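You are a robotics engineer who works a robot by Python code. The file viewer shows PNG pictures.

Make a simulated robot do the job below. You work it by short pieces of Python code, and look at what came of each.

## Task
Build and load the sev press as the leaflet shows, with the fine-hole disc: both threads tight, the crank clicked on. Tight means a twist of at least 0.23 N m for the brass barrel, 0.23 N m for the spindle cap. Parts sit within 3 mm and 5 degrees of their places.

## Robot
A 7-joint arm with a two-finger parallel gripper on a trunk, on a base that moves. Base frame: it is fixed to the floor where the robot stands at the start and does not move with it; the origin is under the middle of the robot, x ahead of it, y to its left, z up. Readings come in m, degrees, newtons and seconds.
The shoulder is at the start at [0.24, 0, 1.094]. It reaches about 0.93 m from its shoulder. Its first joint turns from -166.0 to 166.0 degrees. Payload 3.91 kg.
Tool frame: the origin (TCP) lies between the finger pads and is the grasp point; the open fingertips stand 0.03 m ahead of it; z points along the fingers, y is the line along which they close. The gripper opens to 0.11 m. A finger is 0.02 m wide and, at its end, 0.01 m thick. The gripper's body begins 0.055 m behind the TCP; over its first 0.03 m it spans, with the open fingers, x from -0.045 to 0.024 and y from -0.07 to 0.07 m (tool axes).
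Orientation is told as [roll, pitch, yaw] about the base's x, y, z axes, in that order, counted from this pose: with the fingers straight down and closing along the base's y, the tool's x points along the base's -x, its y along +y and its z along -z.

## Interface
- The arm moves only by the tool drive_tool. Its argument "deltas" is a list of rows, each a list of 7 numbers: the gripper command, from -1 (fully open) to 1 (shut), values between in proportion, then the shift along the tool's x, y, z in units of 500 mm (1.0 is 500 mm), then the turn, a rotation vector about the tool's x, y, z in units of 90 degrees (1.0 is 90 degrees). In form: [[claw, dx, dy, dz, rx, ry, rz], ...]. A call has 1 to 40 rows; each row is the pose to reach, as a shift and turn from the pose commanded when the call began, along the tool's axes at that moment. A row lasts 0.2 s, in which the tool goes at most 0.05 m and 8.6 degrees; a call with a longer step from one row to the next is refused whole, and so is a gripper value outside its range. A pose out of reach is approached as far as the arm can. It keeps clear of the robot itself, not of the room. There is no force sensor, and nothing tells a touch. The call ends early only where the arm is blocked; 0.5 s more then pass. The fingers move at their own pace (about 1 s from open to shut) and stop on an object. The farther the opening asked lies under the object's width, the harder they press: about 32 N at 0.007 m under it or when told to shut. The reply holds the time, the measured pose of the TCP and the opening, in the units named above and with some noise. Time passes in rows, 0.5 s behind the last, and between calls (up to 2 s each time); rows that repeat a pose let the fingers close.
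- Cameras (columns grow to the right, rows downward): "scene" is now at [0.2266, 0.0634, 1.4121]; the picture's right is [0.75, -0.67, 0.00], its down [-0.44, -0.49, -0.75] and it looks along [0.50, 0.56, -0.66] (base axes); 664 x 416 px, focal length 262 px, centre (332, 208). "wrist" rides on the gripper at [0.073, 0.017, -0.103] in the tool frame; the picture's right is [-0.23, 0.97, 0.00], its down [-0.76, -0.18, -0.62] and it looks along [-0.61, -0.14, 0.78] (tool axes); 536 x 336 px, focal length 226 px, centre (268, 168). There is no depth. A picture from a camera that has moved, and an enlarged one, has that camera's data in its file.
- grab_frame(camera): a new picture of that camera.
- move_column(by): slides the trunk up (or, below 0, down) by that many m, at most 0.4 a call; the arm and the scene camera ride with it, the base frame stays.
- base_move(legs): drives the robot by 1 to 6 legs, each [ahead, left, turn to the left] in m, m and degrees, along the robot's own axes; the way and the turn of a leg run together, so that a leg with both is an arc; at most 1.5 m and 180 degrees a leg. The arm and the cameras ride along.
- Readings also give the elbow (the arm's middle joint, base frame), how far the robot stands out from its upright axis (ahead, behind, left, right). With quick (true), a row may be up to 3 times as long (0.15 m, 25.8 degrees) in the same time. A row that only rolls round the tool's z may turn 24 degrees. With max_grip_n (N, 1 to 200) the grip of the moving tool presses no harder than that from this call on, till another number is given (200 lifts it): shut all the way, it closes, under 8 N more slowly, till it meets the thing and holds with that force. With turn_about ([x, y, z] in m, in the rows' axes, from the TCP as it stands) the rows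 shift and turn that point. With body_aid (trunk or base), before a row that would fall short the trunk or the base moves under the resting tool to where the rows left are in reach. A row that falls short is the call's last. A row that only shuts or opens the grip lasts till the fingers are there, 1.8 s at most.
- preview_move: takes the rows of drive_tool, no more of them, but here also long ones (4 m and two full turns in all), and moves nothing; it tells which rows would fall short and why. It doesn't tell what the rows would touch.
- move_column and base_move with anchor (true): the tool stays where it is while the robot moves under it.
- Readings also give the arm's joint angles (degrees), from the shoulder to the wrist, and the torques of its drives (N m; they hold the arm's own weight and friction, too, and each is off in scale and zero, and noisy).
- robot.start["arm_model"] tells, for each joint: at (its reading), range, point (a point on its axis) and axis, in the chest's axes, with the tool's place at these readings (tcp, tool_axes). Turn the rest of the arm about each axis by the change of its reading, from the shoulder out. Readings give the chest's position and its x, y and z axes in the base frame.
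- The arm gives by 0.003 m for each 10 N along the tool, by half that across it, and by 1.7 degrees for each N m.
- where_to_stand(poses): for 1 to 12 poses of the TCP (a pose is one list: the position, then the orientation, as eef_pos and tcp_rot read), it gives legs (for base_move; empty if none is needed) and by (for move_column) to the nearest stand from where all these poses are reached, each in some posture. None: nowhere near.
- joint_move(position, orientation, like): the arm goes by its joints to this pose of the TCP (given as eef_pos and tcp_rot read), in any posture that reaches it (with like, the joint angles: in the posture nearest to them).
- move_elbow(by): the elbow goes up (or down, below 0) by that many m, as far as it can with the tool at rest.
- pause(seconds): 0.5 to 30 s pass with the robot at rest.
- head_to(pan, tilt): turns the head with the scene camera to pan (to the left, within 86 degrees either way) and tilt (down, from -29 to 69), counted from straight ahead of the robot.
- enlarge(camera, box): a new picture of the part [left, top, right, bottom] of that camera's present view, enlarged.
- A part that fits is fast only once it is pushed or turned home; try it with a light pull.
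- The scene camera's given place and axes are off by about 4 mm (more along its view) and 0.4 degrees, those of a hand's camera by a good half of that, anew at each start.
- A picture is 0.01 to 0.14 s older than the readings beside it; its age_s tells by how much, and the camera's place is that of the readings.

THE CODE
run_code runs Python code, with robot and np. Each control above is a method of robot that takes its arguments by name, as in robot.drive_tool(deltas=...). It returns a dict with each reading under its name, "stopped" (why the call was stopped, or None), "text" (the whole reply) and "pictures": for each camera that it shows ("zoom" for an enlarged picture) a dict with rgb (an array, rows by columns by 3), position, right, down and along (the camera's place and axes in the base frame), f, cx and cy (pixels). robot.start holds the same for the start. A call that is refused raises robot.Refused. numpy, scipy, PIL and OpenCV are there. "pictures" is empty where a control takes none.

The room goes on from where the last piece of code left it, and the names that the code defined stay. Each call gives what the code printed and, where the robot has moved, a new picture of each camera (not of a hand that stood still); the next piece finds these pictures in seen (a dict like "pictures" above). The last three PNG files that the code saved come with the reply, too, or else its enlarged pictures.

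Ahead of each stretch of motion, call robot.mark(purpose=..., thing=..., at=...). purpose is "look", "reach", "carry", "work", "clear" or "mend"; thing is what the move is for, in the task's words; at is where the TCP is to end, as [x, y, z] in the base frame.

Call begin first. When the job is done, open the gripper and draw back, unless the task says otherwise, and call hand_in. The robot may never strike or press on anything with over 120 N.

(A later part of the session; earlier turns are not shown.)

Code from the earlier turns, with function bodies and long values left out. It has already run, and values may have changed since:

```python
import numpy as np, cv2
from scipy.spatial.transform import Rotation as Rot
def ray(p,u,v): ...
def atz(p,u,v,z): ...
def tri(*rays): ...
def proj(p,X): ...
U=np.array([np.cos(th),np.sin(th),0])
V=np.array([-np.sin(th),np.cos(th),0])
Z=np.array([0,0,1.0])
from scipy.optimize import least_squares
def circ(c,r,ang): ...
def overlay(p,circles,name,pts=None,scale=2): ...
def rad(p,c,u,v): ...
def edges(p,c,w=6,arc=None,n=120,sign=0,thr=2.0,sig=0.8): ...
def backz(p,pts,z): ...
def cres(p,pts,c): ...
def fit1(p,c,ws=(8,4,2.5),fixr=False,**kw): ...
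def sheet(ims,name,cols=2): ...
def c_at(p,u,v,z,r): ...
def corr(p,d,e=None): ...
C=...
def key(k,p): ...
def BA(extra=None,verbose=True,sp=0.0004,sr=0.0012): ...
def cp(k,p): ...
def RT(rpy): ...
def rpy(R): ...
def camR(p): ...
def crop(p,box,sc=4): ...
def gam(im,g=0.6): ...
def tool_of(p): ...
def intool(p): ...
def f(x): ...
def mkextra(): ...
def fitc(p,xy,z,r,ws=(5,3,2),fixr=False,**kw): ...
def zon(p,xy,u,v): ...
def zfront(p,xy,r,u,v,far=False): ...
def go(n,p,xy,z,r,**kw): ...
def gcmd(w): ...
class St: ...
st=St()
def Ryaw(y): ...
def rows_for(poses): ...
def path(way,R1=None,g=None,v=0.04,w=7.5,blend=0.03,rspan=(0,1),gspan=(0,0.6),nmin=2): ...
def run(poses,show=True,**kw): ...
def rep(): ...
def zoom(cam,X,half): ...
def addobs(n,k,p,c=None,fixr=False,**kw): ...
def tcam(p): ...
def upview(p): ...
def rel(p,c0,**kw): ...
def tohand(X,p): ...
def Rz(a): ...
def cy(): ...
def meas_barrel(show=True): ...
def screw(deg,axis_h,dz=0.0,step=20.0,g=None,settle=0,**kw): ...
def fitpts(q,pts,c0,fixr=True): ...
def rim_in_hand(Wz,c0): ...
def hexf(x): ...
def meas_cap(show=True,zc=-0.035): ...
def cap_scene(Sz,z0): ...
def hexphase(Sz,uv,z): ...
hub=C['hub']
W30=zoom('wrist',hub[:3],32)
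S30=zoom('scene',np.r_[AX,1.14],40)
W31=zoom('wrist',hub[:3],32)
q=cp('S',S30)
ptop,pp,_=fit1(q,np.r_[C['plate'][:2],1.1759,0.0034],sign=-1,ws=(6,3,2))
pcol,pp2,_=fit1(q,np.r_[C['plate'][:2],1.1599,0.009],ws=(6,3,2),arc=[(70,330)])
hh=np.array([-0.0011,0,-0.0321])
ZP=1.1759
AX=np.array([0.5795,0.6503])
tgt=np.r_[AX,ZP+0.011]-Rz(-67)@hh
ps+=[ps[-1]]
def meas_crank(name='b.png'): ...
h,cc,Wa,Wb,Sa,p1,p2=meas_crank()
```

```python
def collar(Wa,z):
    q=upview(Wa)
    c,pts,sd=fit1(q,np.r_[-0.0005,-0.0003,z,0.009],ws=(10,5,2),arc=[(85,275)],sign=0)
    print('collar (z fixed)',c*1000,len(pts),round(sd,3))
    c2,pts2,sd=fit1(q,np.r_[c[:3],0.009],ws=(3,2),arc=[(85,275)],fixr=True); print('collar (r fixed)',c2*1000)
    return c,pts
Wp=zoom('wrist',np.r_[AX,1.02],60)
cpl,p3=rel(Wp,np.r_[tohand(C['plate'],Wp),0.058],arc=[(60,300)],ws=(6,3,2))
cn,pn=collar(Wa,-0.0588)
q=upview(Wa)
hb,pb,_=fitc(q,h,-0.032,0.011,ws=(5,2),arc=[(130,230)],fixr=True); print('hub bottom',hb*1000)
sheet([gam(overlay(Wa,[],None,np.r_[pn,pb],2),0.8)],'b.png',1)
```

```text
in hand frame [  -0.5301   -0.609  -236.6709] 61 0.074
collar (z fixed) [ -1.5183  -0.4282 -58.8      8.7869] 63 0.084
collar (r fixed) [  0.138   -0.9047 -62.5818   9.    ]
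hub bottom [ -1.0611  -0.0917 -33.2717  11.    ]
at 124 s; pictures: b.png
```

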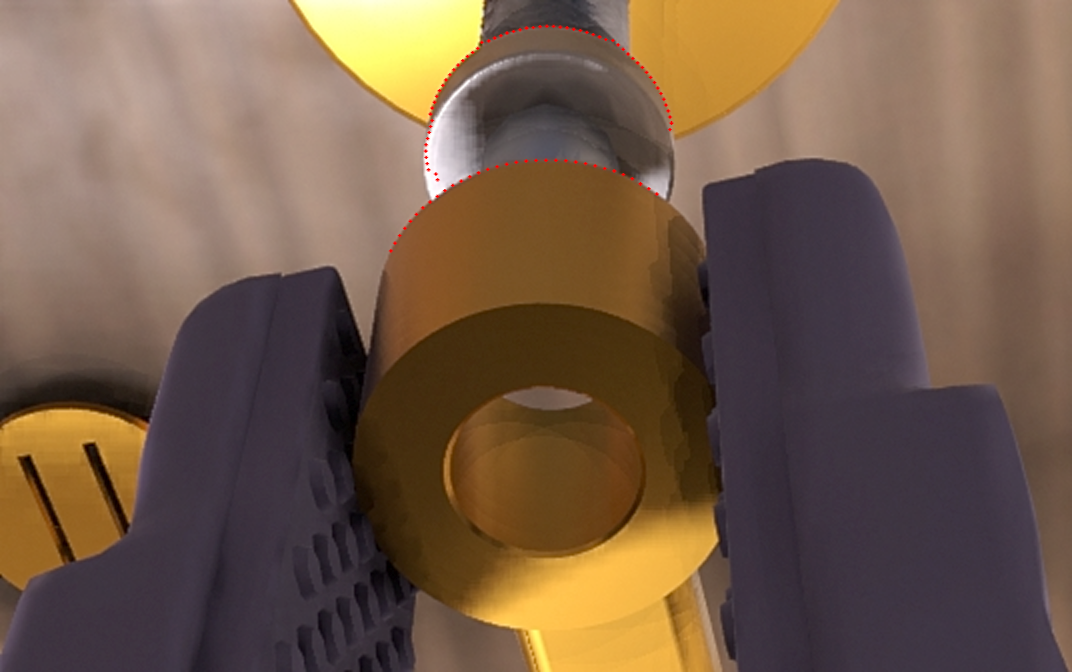

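```python
tgt=st.p+Rz(cy())@np.array([0.0010,-0.0005,-0.0065])
ps=path([tgt],nmin=3); ps.append(ps[-1])
r=run(ps)
h,cc,Wa,Wb,Sa,p1,p2=meas_crank()
Wp=zoom('wrist',np.r_[AX,1.02],60)
cpl,p3=rel(Wp,np.r_[tohand(C['plate'],Wp),0.058],arc=[(60,300)],ws=(6,3,2))
zc=(cpl[2]+0.1745+cc[2]+0.0618)/2
q=upview(Wa); cn,pn,sd=fit1(q,np.r_[-0.001,0,zc,0.009],ws=(8,4,2),arc=[(115,245)],fixr=True); print('collar bottom',cn*1000,zc)
s=least_squares(lambda x: cres(q,pn,[x[0],x[1],zc,0.009])*1000,cn[:2],loss='cauchy',f_scale=0.15,x_scale=1e-3); print('z fixed',s.x*1000)
sheet([gam(overlay(Wa,[],None,np.r_[p1,pn],1),0.8),Sa['rgb']],'b.png')
```

```text
t 125.1 stopped None | cmd [0.5799 0.6482 1.2125] [  0.   0. -67.] | eef [0.5815, 0.648, 1.2123] [0.1, 0.1, -66.8] | cam [0.5814 0.6485 1.2124] [ -0.03   0.05 -66.96] | open 0.0212
   q [44.1, 114.3, -60.1, 97.5, -59.4, 113.3, -23.2] tau [0.46, 13.78, 8.32, -3.1, 0.0, 0.02, 0.0] trunk 0.074
in hand frame [ -1.0588  -0.0846 -15.1503] 80 0.038
in hand frame [  -1.3321   -0.0709 -119.309 ] 71 0.097
in hand frame [  -2.1384   -0.095  -230.3701] 54 0.087
collar bottom [ -1.409   -0.4441 -56.6911   9.    ] -0.05668950497010082
z fixed [-1.4096 -0.4439]
at 125 s; pictures: scene, wrist, b.png
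```

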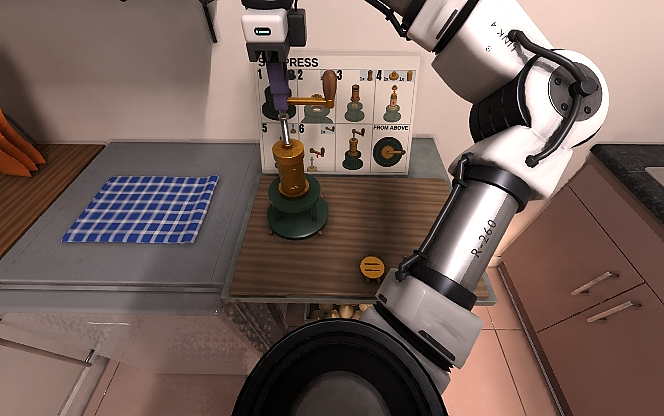

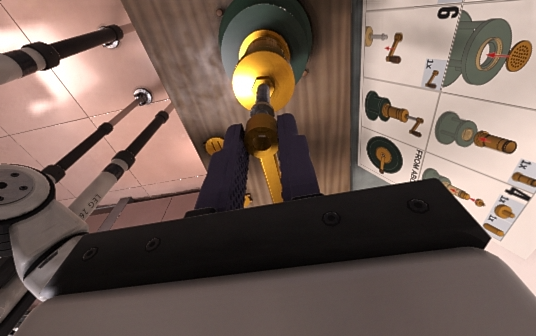

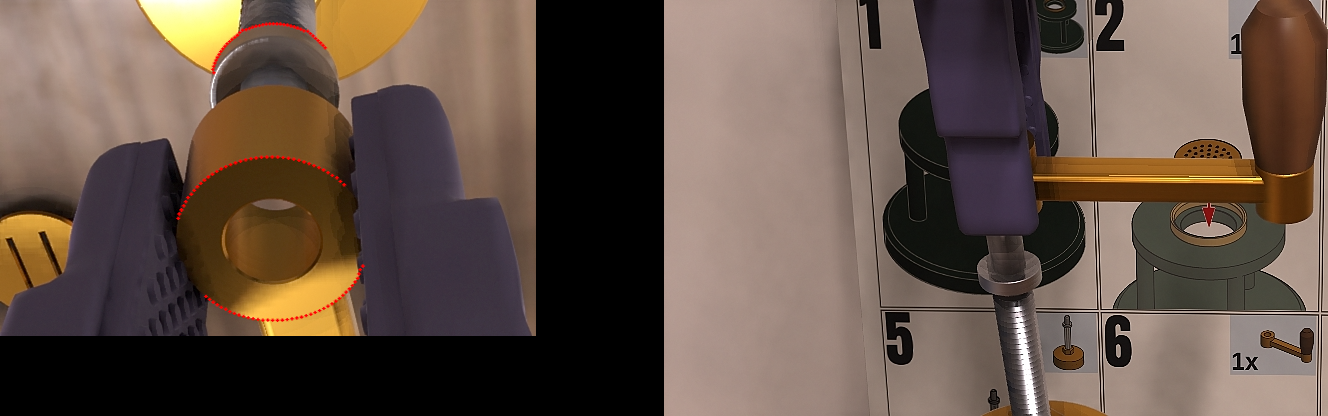

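```python
d=Rz(cy())@np.array([-0.0002,-0.0003,0]); p0=st.p.copy()
ps=[(p0+d-z*Z,st.R,st.g) for z in (0.0015,0.004,0.007,0.0105,0.014,0.017,0.0195,0.021)]
r=run(ps)
def crank_state():
    h,cc,Wa,Wb,Sa,p1,p2=meas_crank()
    print('hub top over cap edge mm',round((h[2]-cc[2])*1000,2),'(seated: about',round((0.0658+0.018)*1000,1),')')
    return h,cc,Wa,Wb,Sa
h,cc,Wa,Wb,Sa=crank_state()
sheet([gam(Wa['rgb'],0.8),Sa['rgb']],'b.png')
```

```text
t 126.9 stopped None | cmd [0.5795 0.6482 1.1915] [  0.   0. -67.] | eef [0.5797, 0.6486, 1.1939] [0.1, 0.2, -66.9] | cam [0.58   0.6483 1.1942] [  0.03   0.12 -66.73] | open 0.0212
   q [44.6, 112.8, -61.1, 100.0, -60.4, 111.7, -22.5] tau [1.6, 11.74, 5.62, -1.48, 0.13, 0.82, -0.08] trunk 0.074
in hand frame [ -1.1067  -0.0598 -15.0633] 80 0.036
in hand frame [  -0.6284    0.1465 -101.4136] 71 0.09
hub top over cap edge mm 86.35 (seated: about 83.8 )
at 127 s; pictures: scene, wrist, b.png
```

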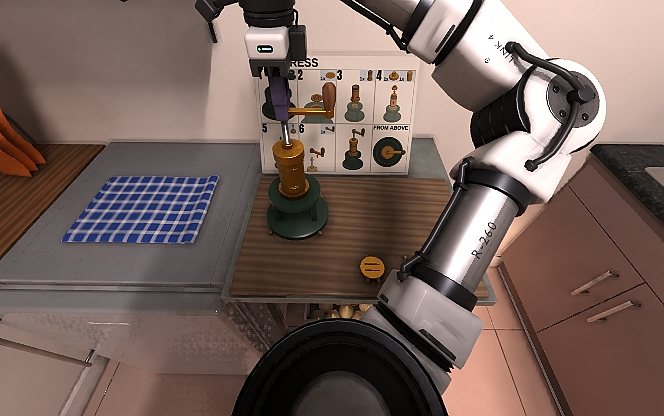

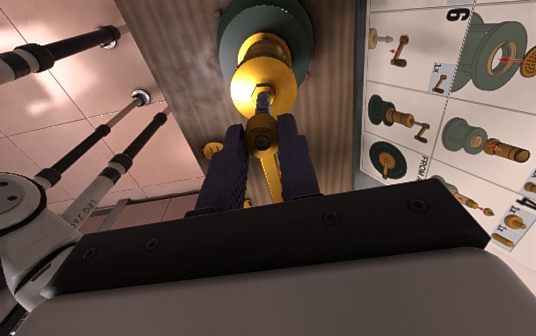

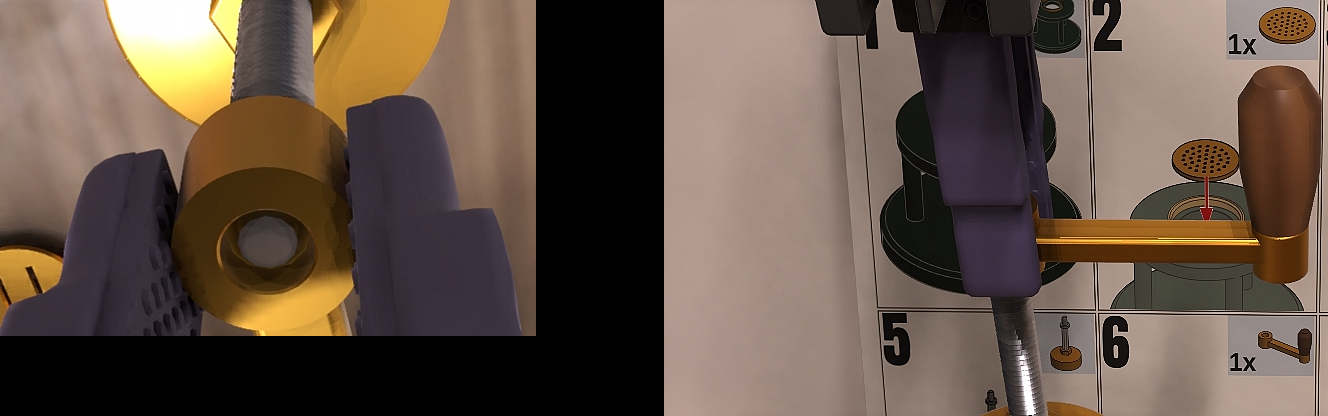

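```python
def pin_depth(Wa,h):
    c,pp,sd=fitc(upview(Wa),h,h[2]-0.003,0.0035,fixr=True,ws=(14,5,2),sign=-1,arc=[(-80,80)]); print('pin top under hub top mm',round((h[2]-c[2])*1000,2),len(pp),sd); return pp
pp0=pin_depth(Wa,h); Wa0=Wa
robot.mark(purpose='work', thing='crank', at=list(st.p-0.002*Z))
p0=st.p.copy()
ps=[(p0-z*Z,st.R,st.g) for z in (0.002,0.004,0.006,0.0072)]
r=run(ps)
h,cc,Wa,Wb,Sa=crank_state()
pp=pin_depth(Wa,h)
sheet([gam(overlay(Wa0,[],None,pp0,1),0.8),gam(overlay(Wa,[],None,pp,1),0.8),Sa['rgb']],'b.png')
```

```text
pin top under hub top mm 2.47 53 0.058830848105004406
t 128.0 stopped None | cmd [0.5795 0.6482 1.1843] [  0.   0. -67.] | eef [0.5796, 0.6472, 1.1886] [0.4, 0.4, -67.0] | cam [0.5804 0.648  1.1898] [  0.39   0.37 -67.05] | open 0.0216
   q [45.0, 112.3, -61.1, 100.9, -60.8, 111.1, -22.3] tau [0.76, 10.42, 2.88, 0.46, 0.81, 0.92, 0.02] trunk 0.074
in hand frame [ -1.8816   0.0489 -10.4314] 49 0.027
in hand frame [ -0.8219  -0.2131 -96.7837] 71 0.103
hub top over cap edge mm 86.35 (seated: about 83.8 )
pin top under hub top mm 2.41 53 0.06676038977429925
at 128 s; pictures: scene, wrist, b.png
```

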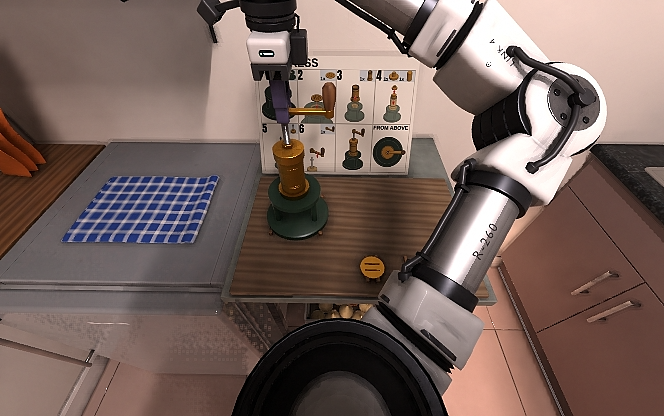

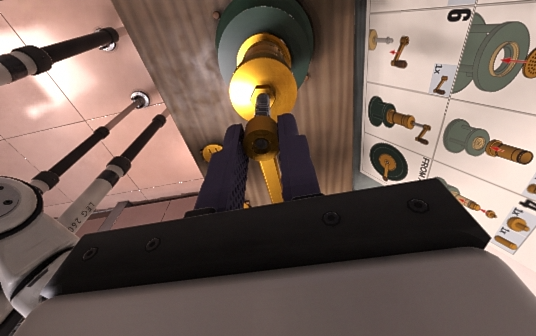

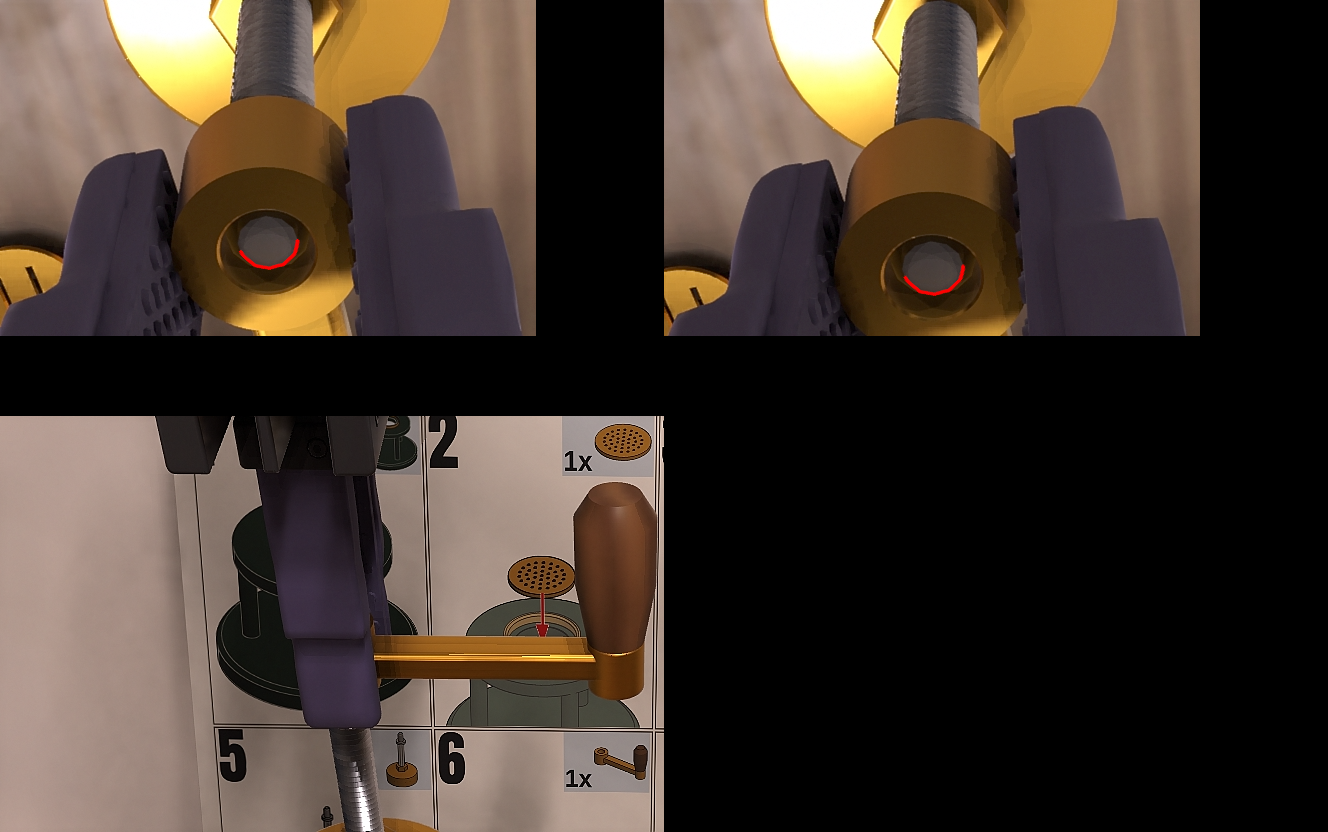

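```python
p0=st.p.copy(); pe=np.r_[0.5797,0.6484,1.1920]
ps=[(p0+(pe-p0)*t,st.R,st.g) for t in (0.4,0.8,1.0)]
r=run(ps)
Wa=zoom('wrist',st.p-0.02*Z,32); Wb=zoom('wrist',np.r_[AX,1.09],50); Sa=zoom('scene',np.r_[AX,1.178],35)
h,p1=rel(Wa,np.r_[-0.0018,0,-0.0105,0.011],ws=(12,5,2),arc=[(120,240),(-60,60)])
cc,p2=rel(Wb,np.r_[tohand(np.r_[AX,1.0941],Wb),0.0298],ws=(10,4,2),arc=[(60,300)])
print('hub top over cap edge',(h[2]-cc[2])*1000)
pp=pin_depth(Wa,h)
sheet([gam(overlay(Wa,[],None,np.r_[pp,p1],1),0.8),Sa['rgb']],'b.png')
```

```text
t 128.8 stopped None | cmd [0.5797 0.6484 1.192 ] [  0.   0. -67.] | eef [0.5798, 0.6472, 1.1886] [0.2, 0.3, -67.0] | cam [0.5805 0.6477 1.1899] [  0.14   0.38 -67.05] | open 0.0213
   q [45.0, 112.4, -61.1, 100.8, -60.6, 111.2, -22.4] tau [0.62, 14.85, 8.32, -3.42, 0.33, 1.02, -0.11] trunk 0.074
in hand frame [ -1.9275   0.0127 -10.3007] 80 0.033
in hand frame [ -0.7497  -0.0509 -96.8409] 74 0.117
hub top over cap edge 86.54016549828593
pin top under hub top mm 2.43 53 0.06754608216566835
at 129 s; pictures: scene, wrist, b.png
```

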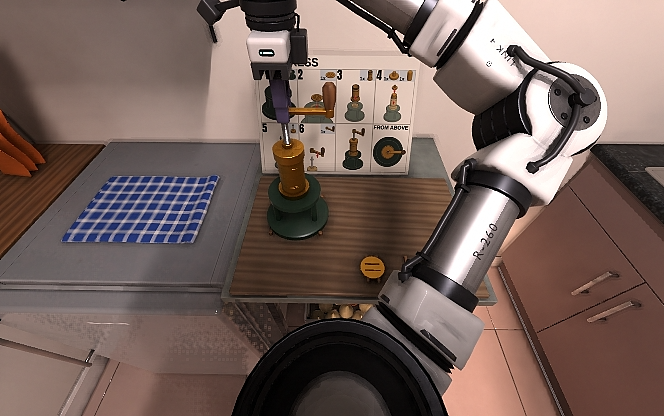

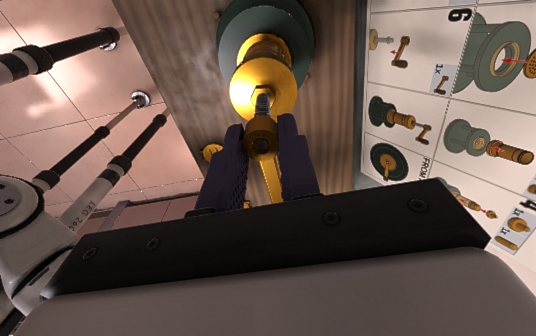

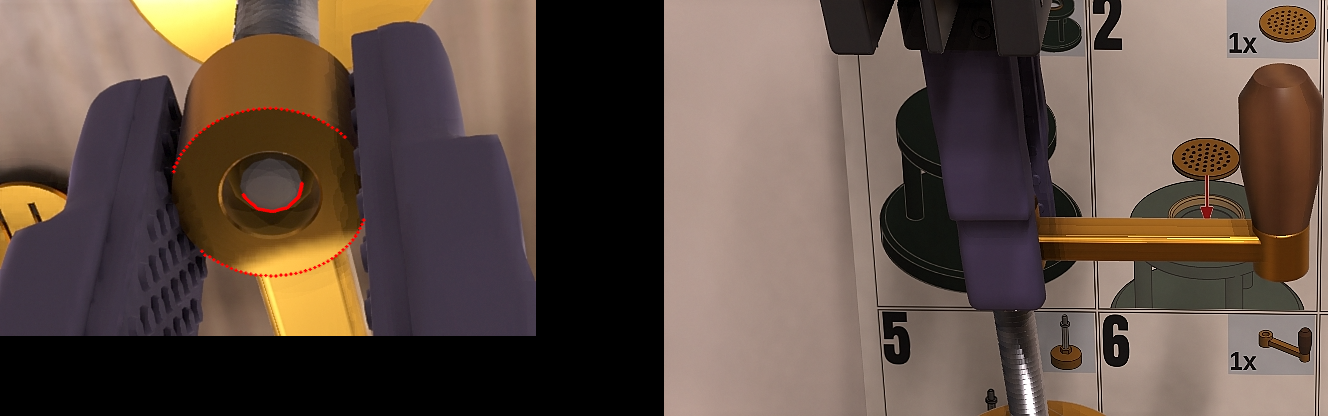

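```python
am=robot.start['arm_model']
def fk(q):
    Rm=np.eye(3);t=np.zeros(3);ax=[];pt=[]
    for i in range(7):
        a=Rm@np.array(am['axis'][i]);p=Rm@np.array(am['point'][i])+t; a/=np.linalg.norm(a); ax.append(a);pt.append(p)
        Ri=Rot.from_rotvec(a*np.radians(q[i]-am['at'][i])).as_matrix(); Rm=Ri@Rm; t=Ri@(t-p)+p
    return Rm@np.array(am['tcp'])+t,np.array(ax),np.array(pt)
L=[l[2] for l in st.log[-5:]]
free=(np.array(L[0]['joint torques'])+np.array(L[1]['joint torques']))/2
for l in L[2:]:
    tcp,ax,pt=fk(l['joint angles']); J=np.array([np.r_[np.cross(a,tcp-0.02*Z-p),a] for a,p in zip(ax,pt)])
    d=np.array(l['joint torques'])-free; sg=np.array([.3,.4,.4,.3,.06,.06,.04])
    A=np.r_[J/sg[:,None],np.diag([0,0,0,1/.3,1/.3,1/.1])]; w=np.linalg.lstsq(A,np.r_[d/sg,np.zeros(6)],rcond=None)[0]
    print(l['clock'],'force by hand',w[:3].round(1),'moment',w[3:].round(2))
```

```text
126.9 force by hand [-2.6 -3.7 -9.3] moment [ 0.16 -0.19  0.05]
128.0 force by hand [ -5.4  -2.1 -17.5] moment [ 0.01 -0.1  -0.04]
128.8 force by hand [-1.8 -2.   2.4] moment [-0.32  0.24  0.08]
at 129 s; pictures: none, as the robot has not moved
```

```python
pe=st.p+np.array([0.0003,0.0003,0.0012])
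r=run([(pe,st.R,st.g),(pe,st.R,st.g)])
l=st.r
tcp,ax,pt=fk(l['joint angles']); J=np.array([np.r_[np.cross(a,tcp-0.02*Z-p),a] for a,p in zip(ax,pt)])
d=np.array(l['joint torques'])-free
A=np.r_[J/sg[:,None],np.diag([0,0,0,1/.3,1/.3,1/.1])]; w=np.linalg.lstsq(A,np.r_[d/sg,np.zeros(6)],rcond=None)[0]
print('force by hand',w[:3].round(1),'moment',w[3:].round(2))
Wa=zoom('wrist',st.p-0.02*Z,32); Wb=zoom('wrist',np.r_[AX,1.09],50)
h,p1=rel(Wa,np.r_[-0.0018,0,-0.0105,0.011],ws=(12,5,2),arc=[(120,240),(-60,60)])
cc,p2=rel(Wb,np.r_[tohand(np.r_[AX,1.0941],Wb),0.0298],ws=(10,4,2),arc=[(60,300)])
print('hub top over cap edge',(h[2]-cc[2])*1000)
pp=pin_depth(Wa,h)
sheet([gam(overlay(Wa,[],None,np.r_[pp,p1],1),0.8)],'b.png',1)
```

```text
t 129.3 stopped None | cmd [0.58   0.6487 1.1932] [  0.   0. -67.] | eef [0.5798, 0.6473, 1.1886] [0.1, 0.2, -66.9] | cam [0.5798 0.6486 1.1901] [  0.11   0.27 -67.02] | open 0.0213
   q [44.9, 112.4, -61.2, 100.7, -60.5, 111.3, -22.3] tau [0.07, 15.49, 9.62, -3.23, 0.21, 0.49, -0.05] trunk 0.074
force by hand [-2.2 -0.3  4.1] moment [-0.26 -0.13  0.03]
in hand frame [ -1.8502  -0.0146 -10.4054] 80 0.024
in hand frame [ -0.9056   0.0869 -96.8037] 72 0.107
hub top over cap edge 86.39835628419962
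pin top under hub top mm 2.43 53 0.06538812395847074
at 129 s; pictures: scene, wrist, b.png
```

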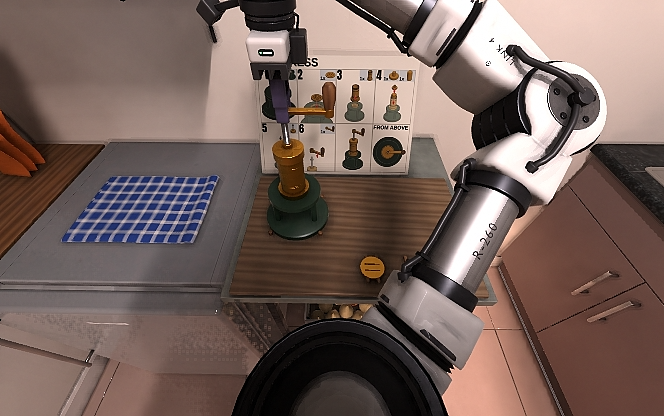

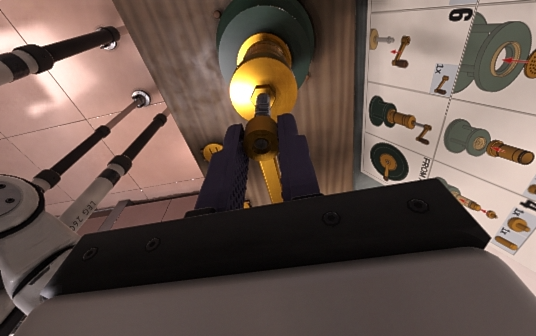

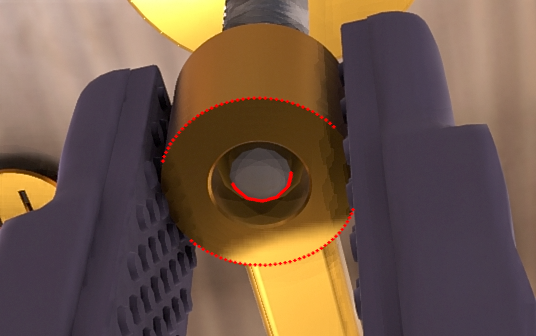

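```python
tgt=np.r_[0.5797,0.6490,1.262]
robot.mark(purpose='clear', thing='crank', at=list(tgt))
g=gcmd(0.06)
p1_=np.r_[0.5797,0.6488,1.1905]
st_p=st.p; st.p=p1_; st_g=st.g; st.g=g
ps=path([tgt],v=0.025)
st.p=st_p; st.g=st_g
r=run([(p1_,st.R,1.0),(p1_,st.R,g)]+ps)
Sa=zoom('scene',np.r_[AX,1.17]-0.02*V,30)
Wa=zoom('wrist',np.r_[AX,1.17],30)
Sall=zoom('scene',np.r_[AX,1.06],85)
sheet([gam(crop(Sa,(200,120,400,300),4),0.8),gam(Wa['rgb'],0.8),Sa['rgb'],Sall['rgb']],'b.png')
```

```text
t 131.3 stopped None | cmd [0.5797 0.649  1.262 ] [  0.   0. -67.] | eef [0.5785, 0.6473, 1.262] [-0.1, 0.2, -66.8] | cam [0.5796 0.6487 1.2619] [  0.06   0.1  -67.  ] | open 0.0603
   q [43.9, 121.2, -60.0, 90.0, -54.9, 115.1, -26.9] tau [0.47, 13.01, 7.16, -3.51, 0.01, -0.06, -0.05] trunk 0.074
at 131 s; pictures: scene, wrist, b.png
```

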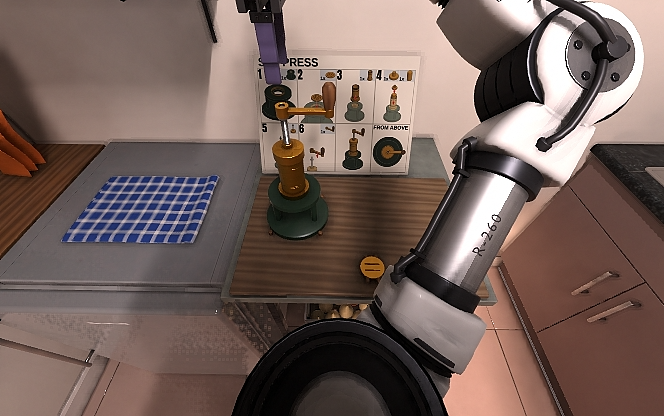

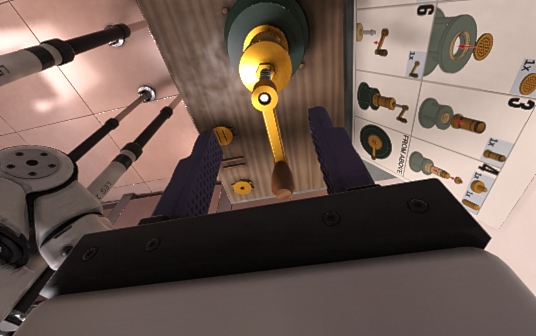

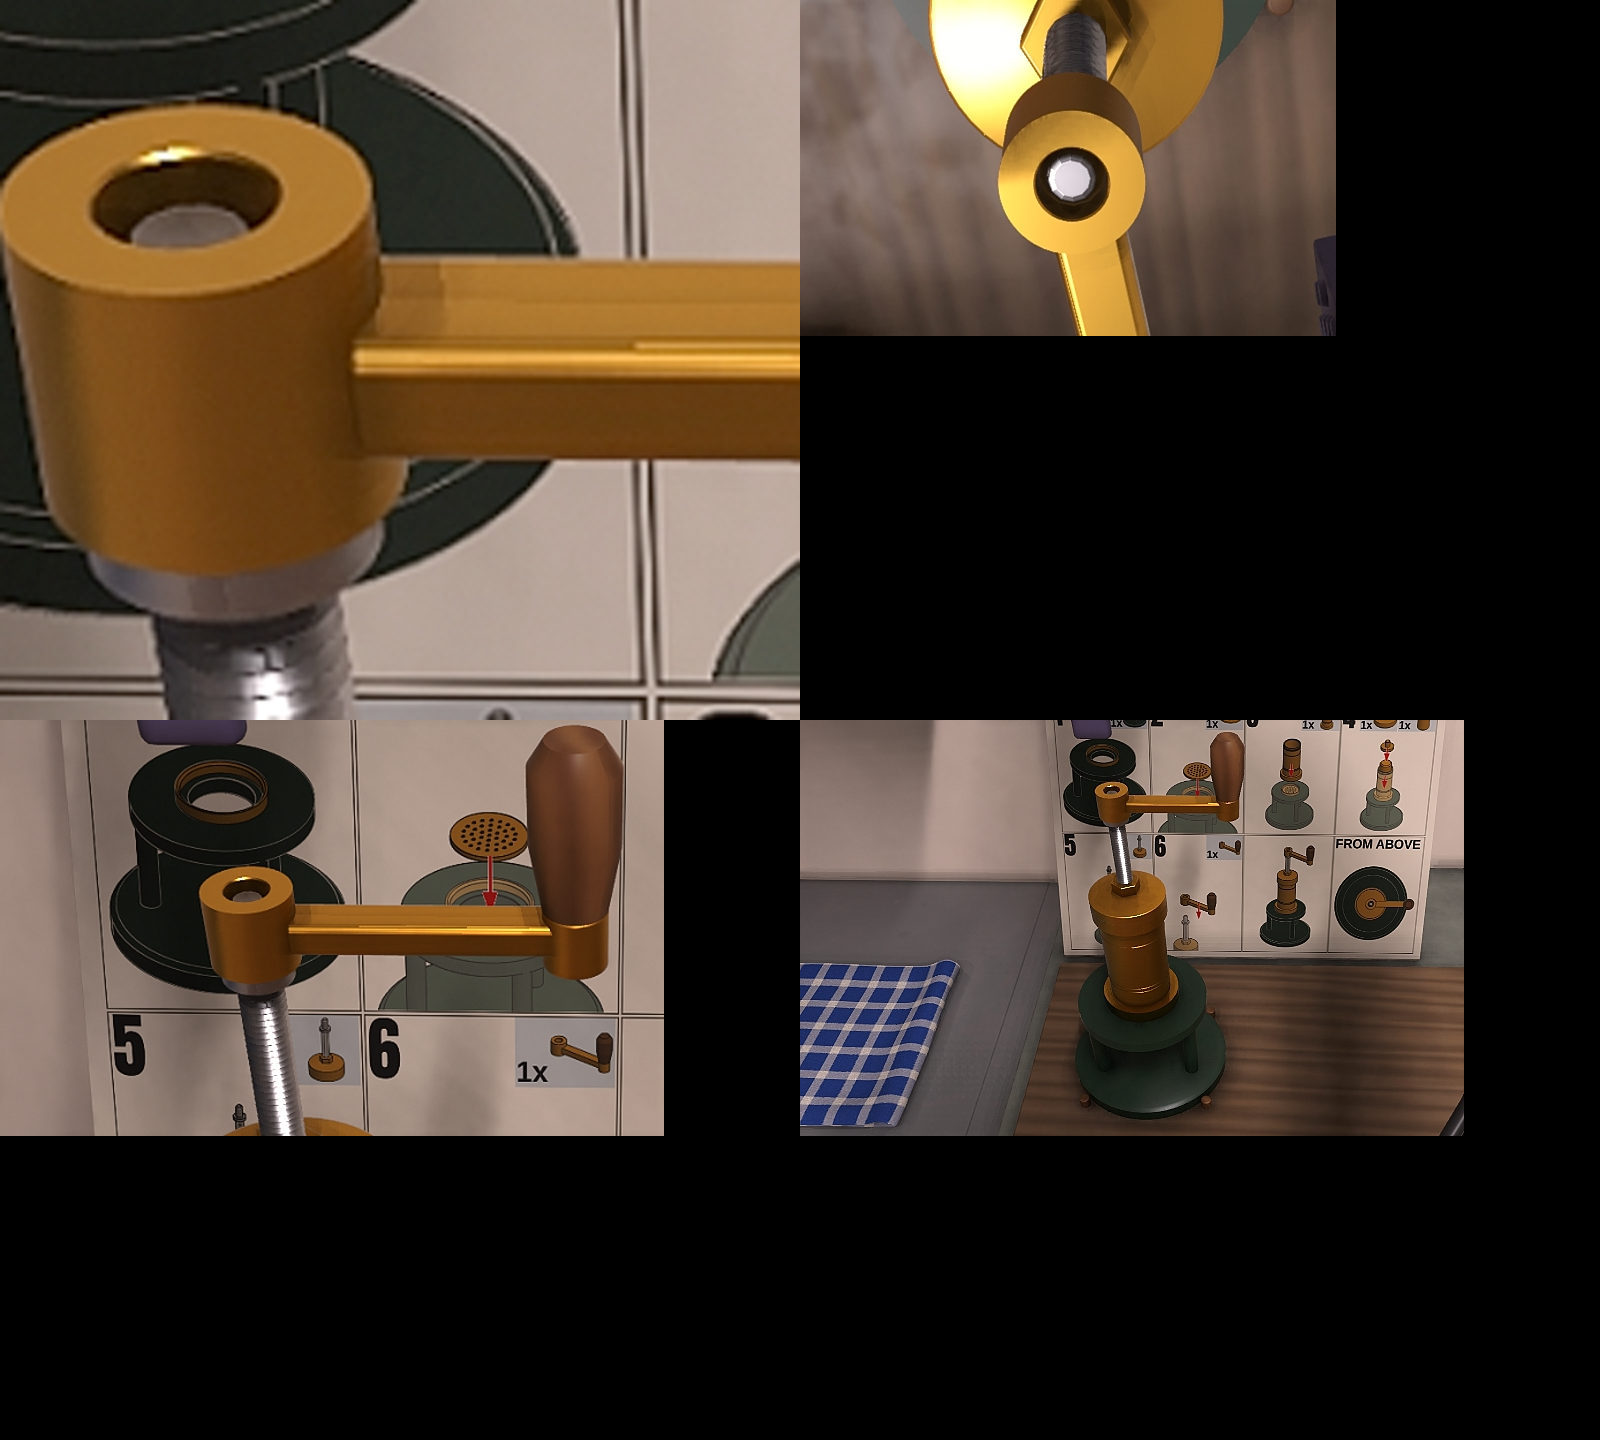

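```python
q=cp('S',Sa)
ht,pa,sd=fit1(q,np.r_[0.5805,0.6504,1.178,0.011],ws=(8,4,2),arc=[(-90,120),(150,260)]); print('hub top',ht,sd)
hb,pb,_=fitc(q,ht,1.160,0.011,fixr=True,ws=(6,2),arc=[(150,250)]); print('hub bottom',hb[2])
cb_,pc,_=fitc(q,ht,1.156,0.009,fixr=True,ws=(3,2),arc=[(140,260)]); print('collar bottom',cb_[2])
pt_,pd,_=fitc(q,ht,1.1757,0.0035,fixr=True,ws=(3,2),arc=[(-20,70)],sign=-1); print('pin top',pt_[2])
q0=cp('S',S30)
a,_,_=fitc(q0,ptop,1.1759,0.0035,fixr=True,ws=(3,2),arc=[(-20,70)],sign=-1); b,_,_=fitc(q0,pcol,1.156,0.009,fixr=True,ws=(3,2),arc=[(140,260)]); c_,_,_=fitc(q0,pcol,1.160,0.009,fixr=True,ws=(2,2),arc=[(-30,10),(60,100)])
print('bare spindle: pin top',a[2],'collar top',c_[2],'collar bottom',b[2])
print('gap mm',(hb[2]-cb_[2]-(c_[2]-b[2]))*1000)
# handle top: height and place from both cameras
Wh=zoom('wrist',np.r_[AX,1.2]-0.077*V,30)
print('boss bottom z',zfront(q,ht[:2]-0.077*V[:2],0.007,580,258))
sheet([overlay(Sa,[],None,np.r_[pa,pb,pc,pd],2),Wh['rgb']],'b.png')
```

```text
hub top [0.5812 0.6508 1.178  0.011 ] 0.045062173645215434
hub bottom 1.159924144759026
collar bottom 1.1555719975594299
pin top 1.1756979631138817
bare spindle: pin top 1.1759801508519578 collar top 1.1600892861628653 collar bottom 1.1559665564946302
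gap mm 0.2294175313610758
boss bottom z 1.1592240146053927
at 131 s; pictures: none, as the robot has not moved
```

```python
tgt=st.p-0.11*U+0.005*Z
robot.mark(purpose='clear', thing='sev press', at=list(tgt))
ps=path([tgt],g=-1.0,v=0.035)
print(robot.preview_move(deltas=rows_for(ps))['text'])
r=run(ps)
Sall=zoom('scene',np.r_[AX,1.04]-0.06*V,95)
Wall=robot.grab_frame(camera='wrist')['pictures']['wrist']
sheet([Sall['rgb'],Wall['rgb']],'c.png')
```

```text
every row is in reach
t 132.8 stopped None | cmd [0.4784 0.606  1.267 ] [  0.   0. -67.] | eef [0.4783, 0.6047, 1.2656] [0.2, -0.1, -66.9] | cam [0.4794 0.6034 1.2663] [  0.23  -0.06 -66.92] | open 0.1101
   q [53.4, 121.8, -47.7, 106.3, -43.5, 113.7, -13.9] tau [0.36, 10.35, 6.36, -4.53, 0.05, 0.1, -0.07] trunk 0.074
at 133 s; pictures: scene, wrist, c.png
```

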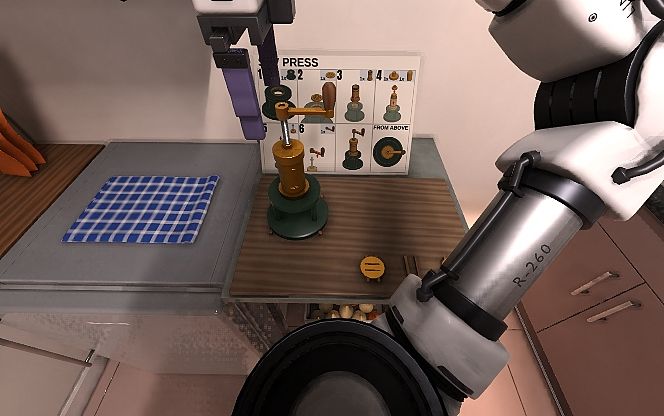

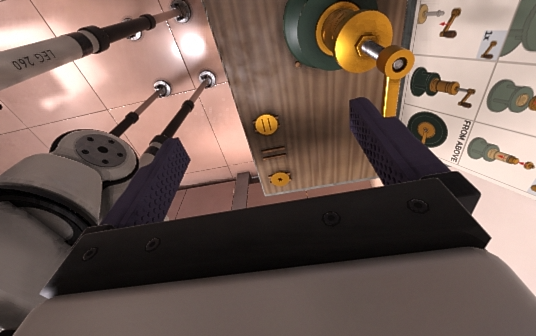

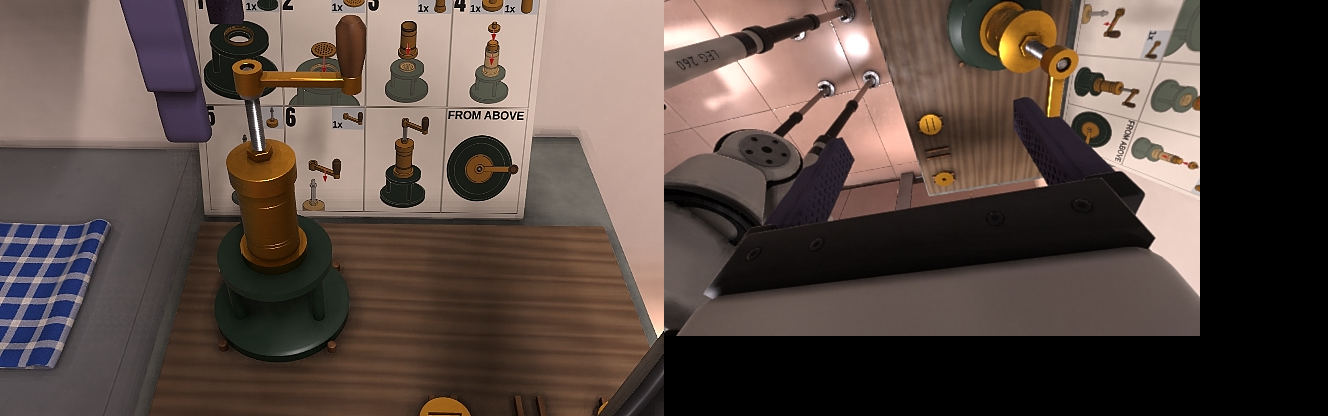

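Request:
hand_in()

```text
Handed in.
```

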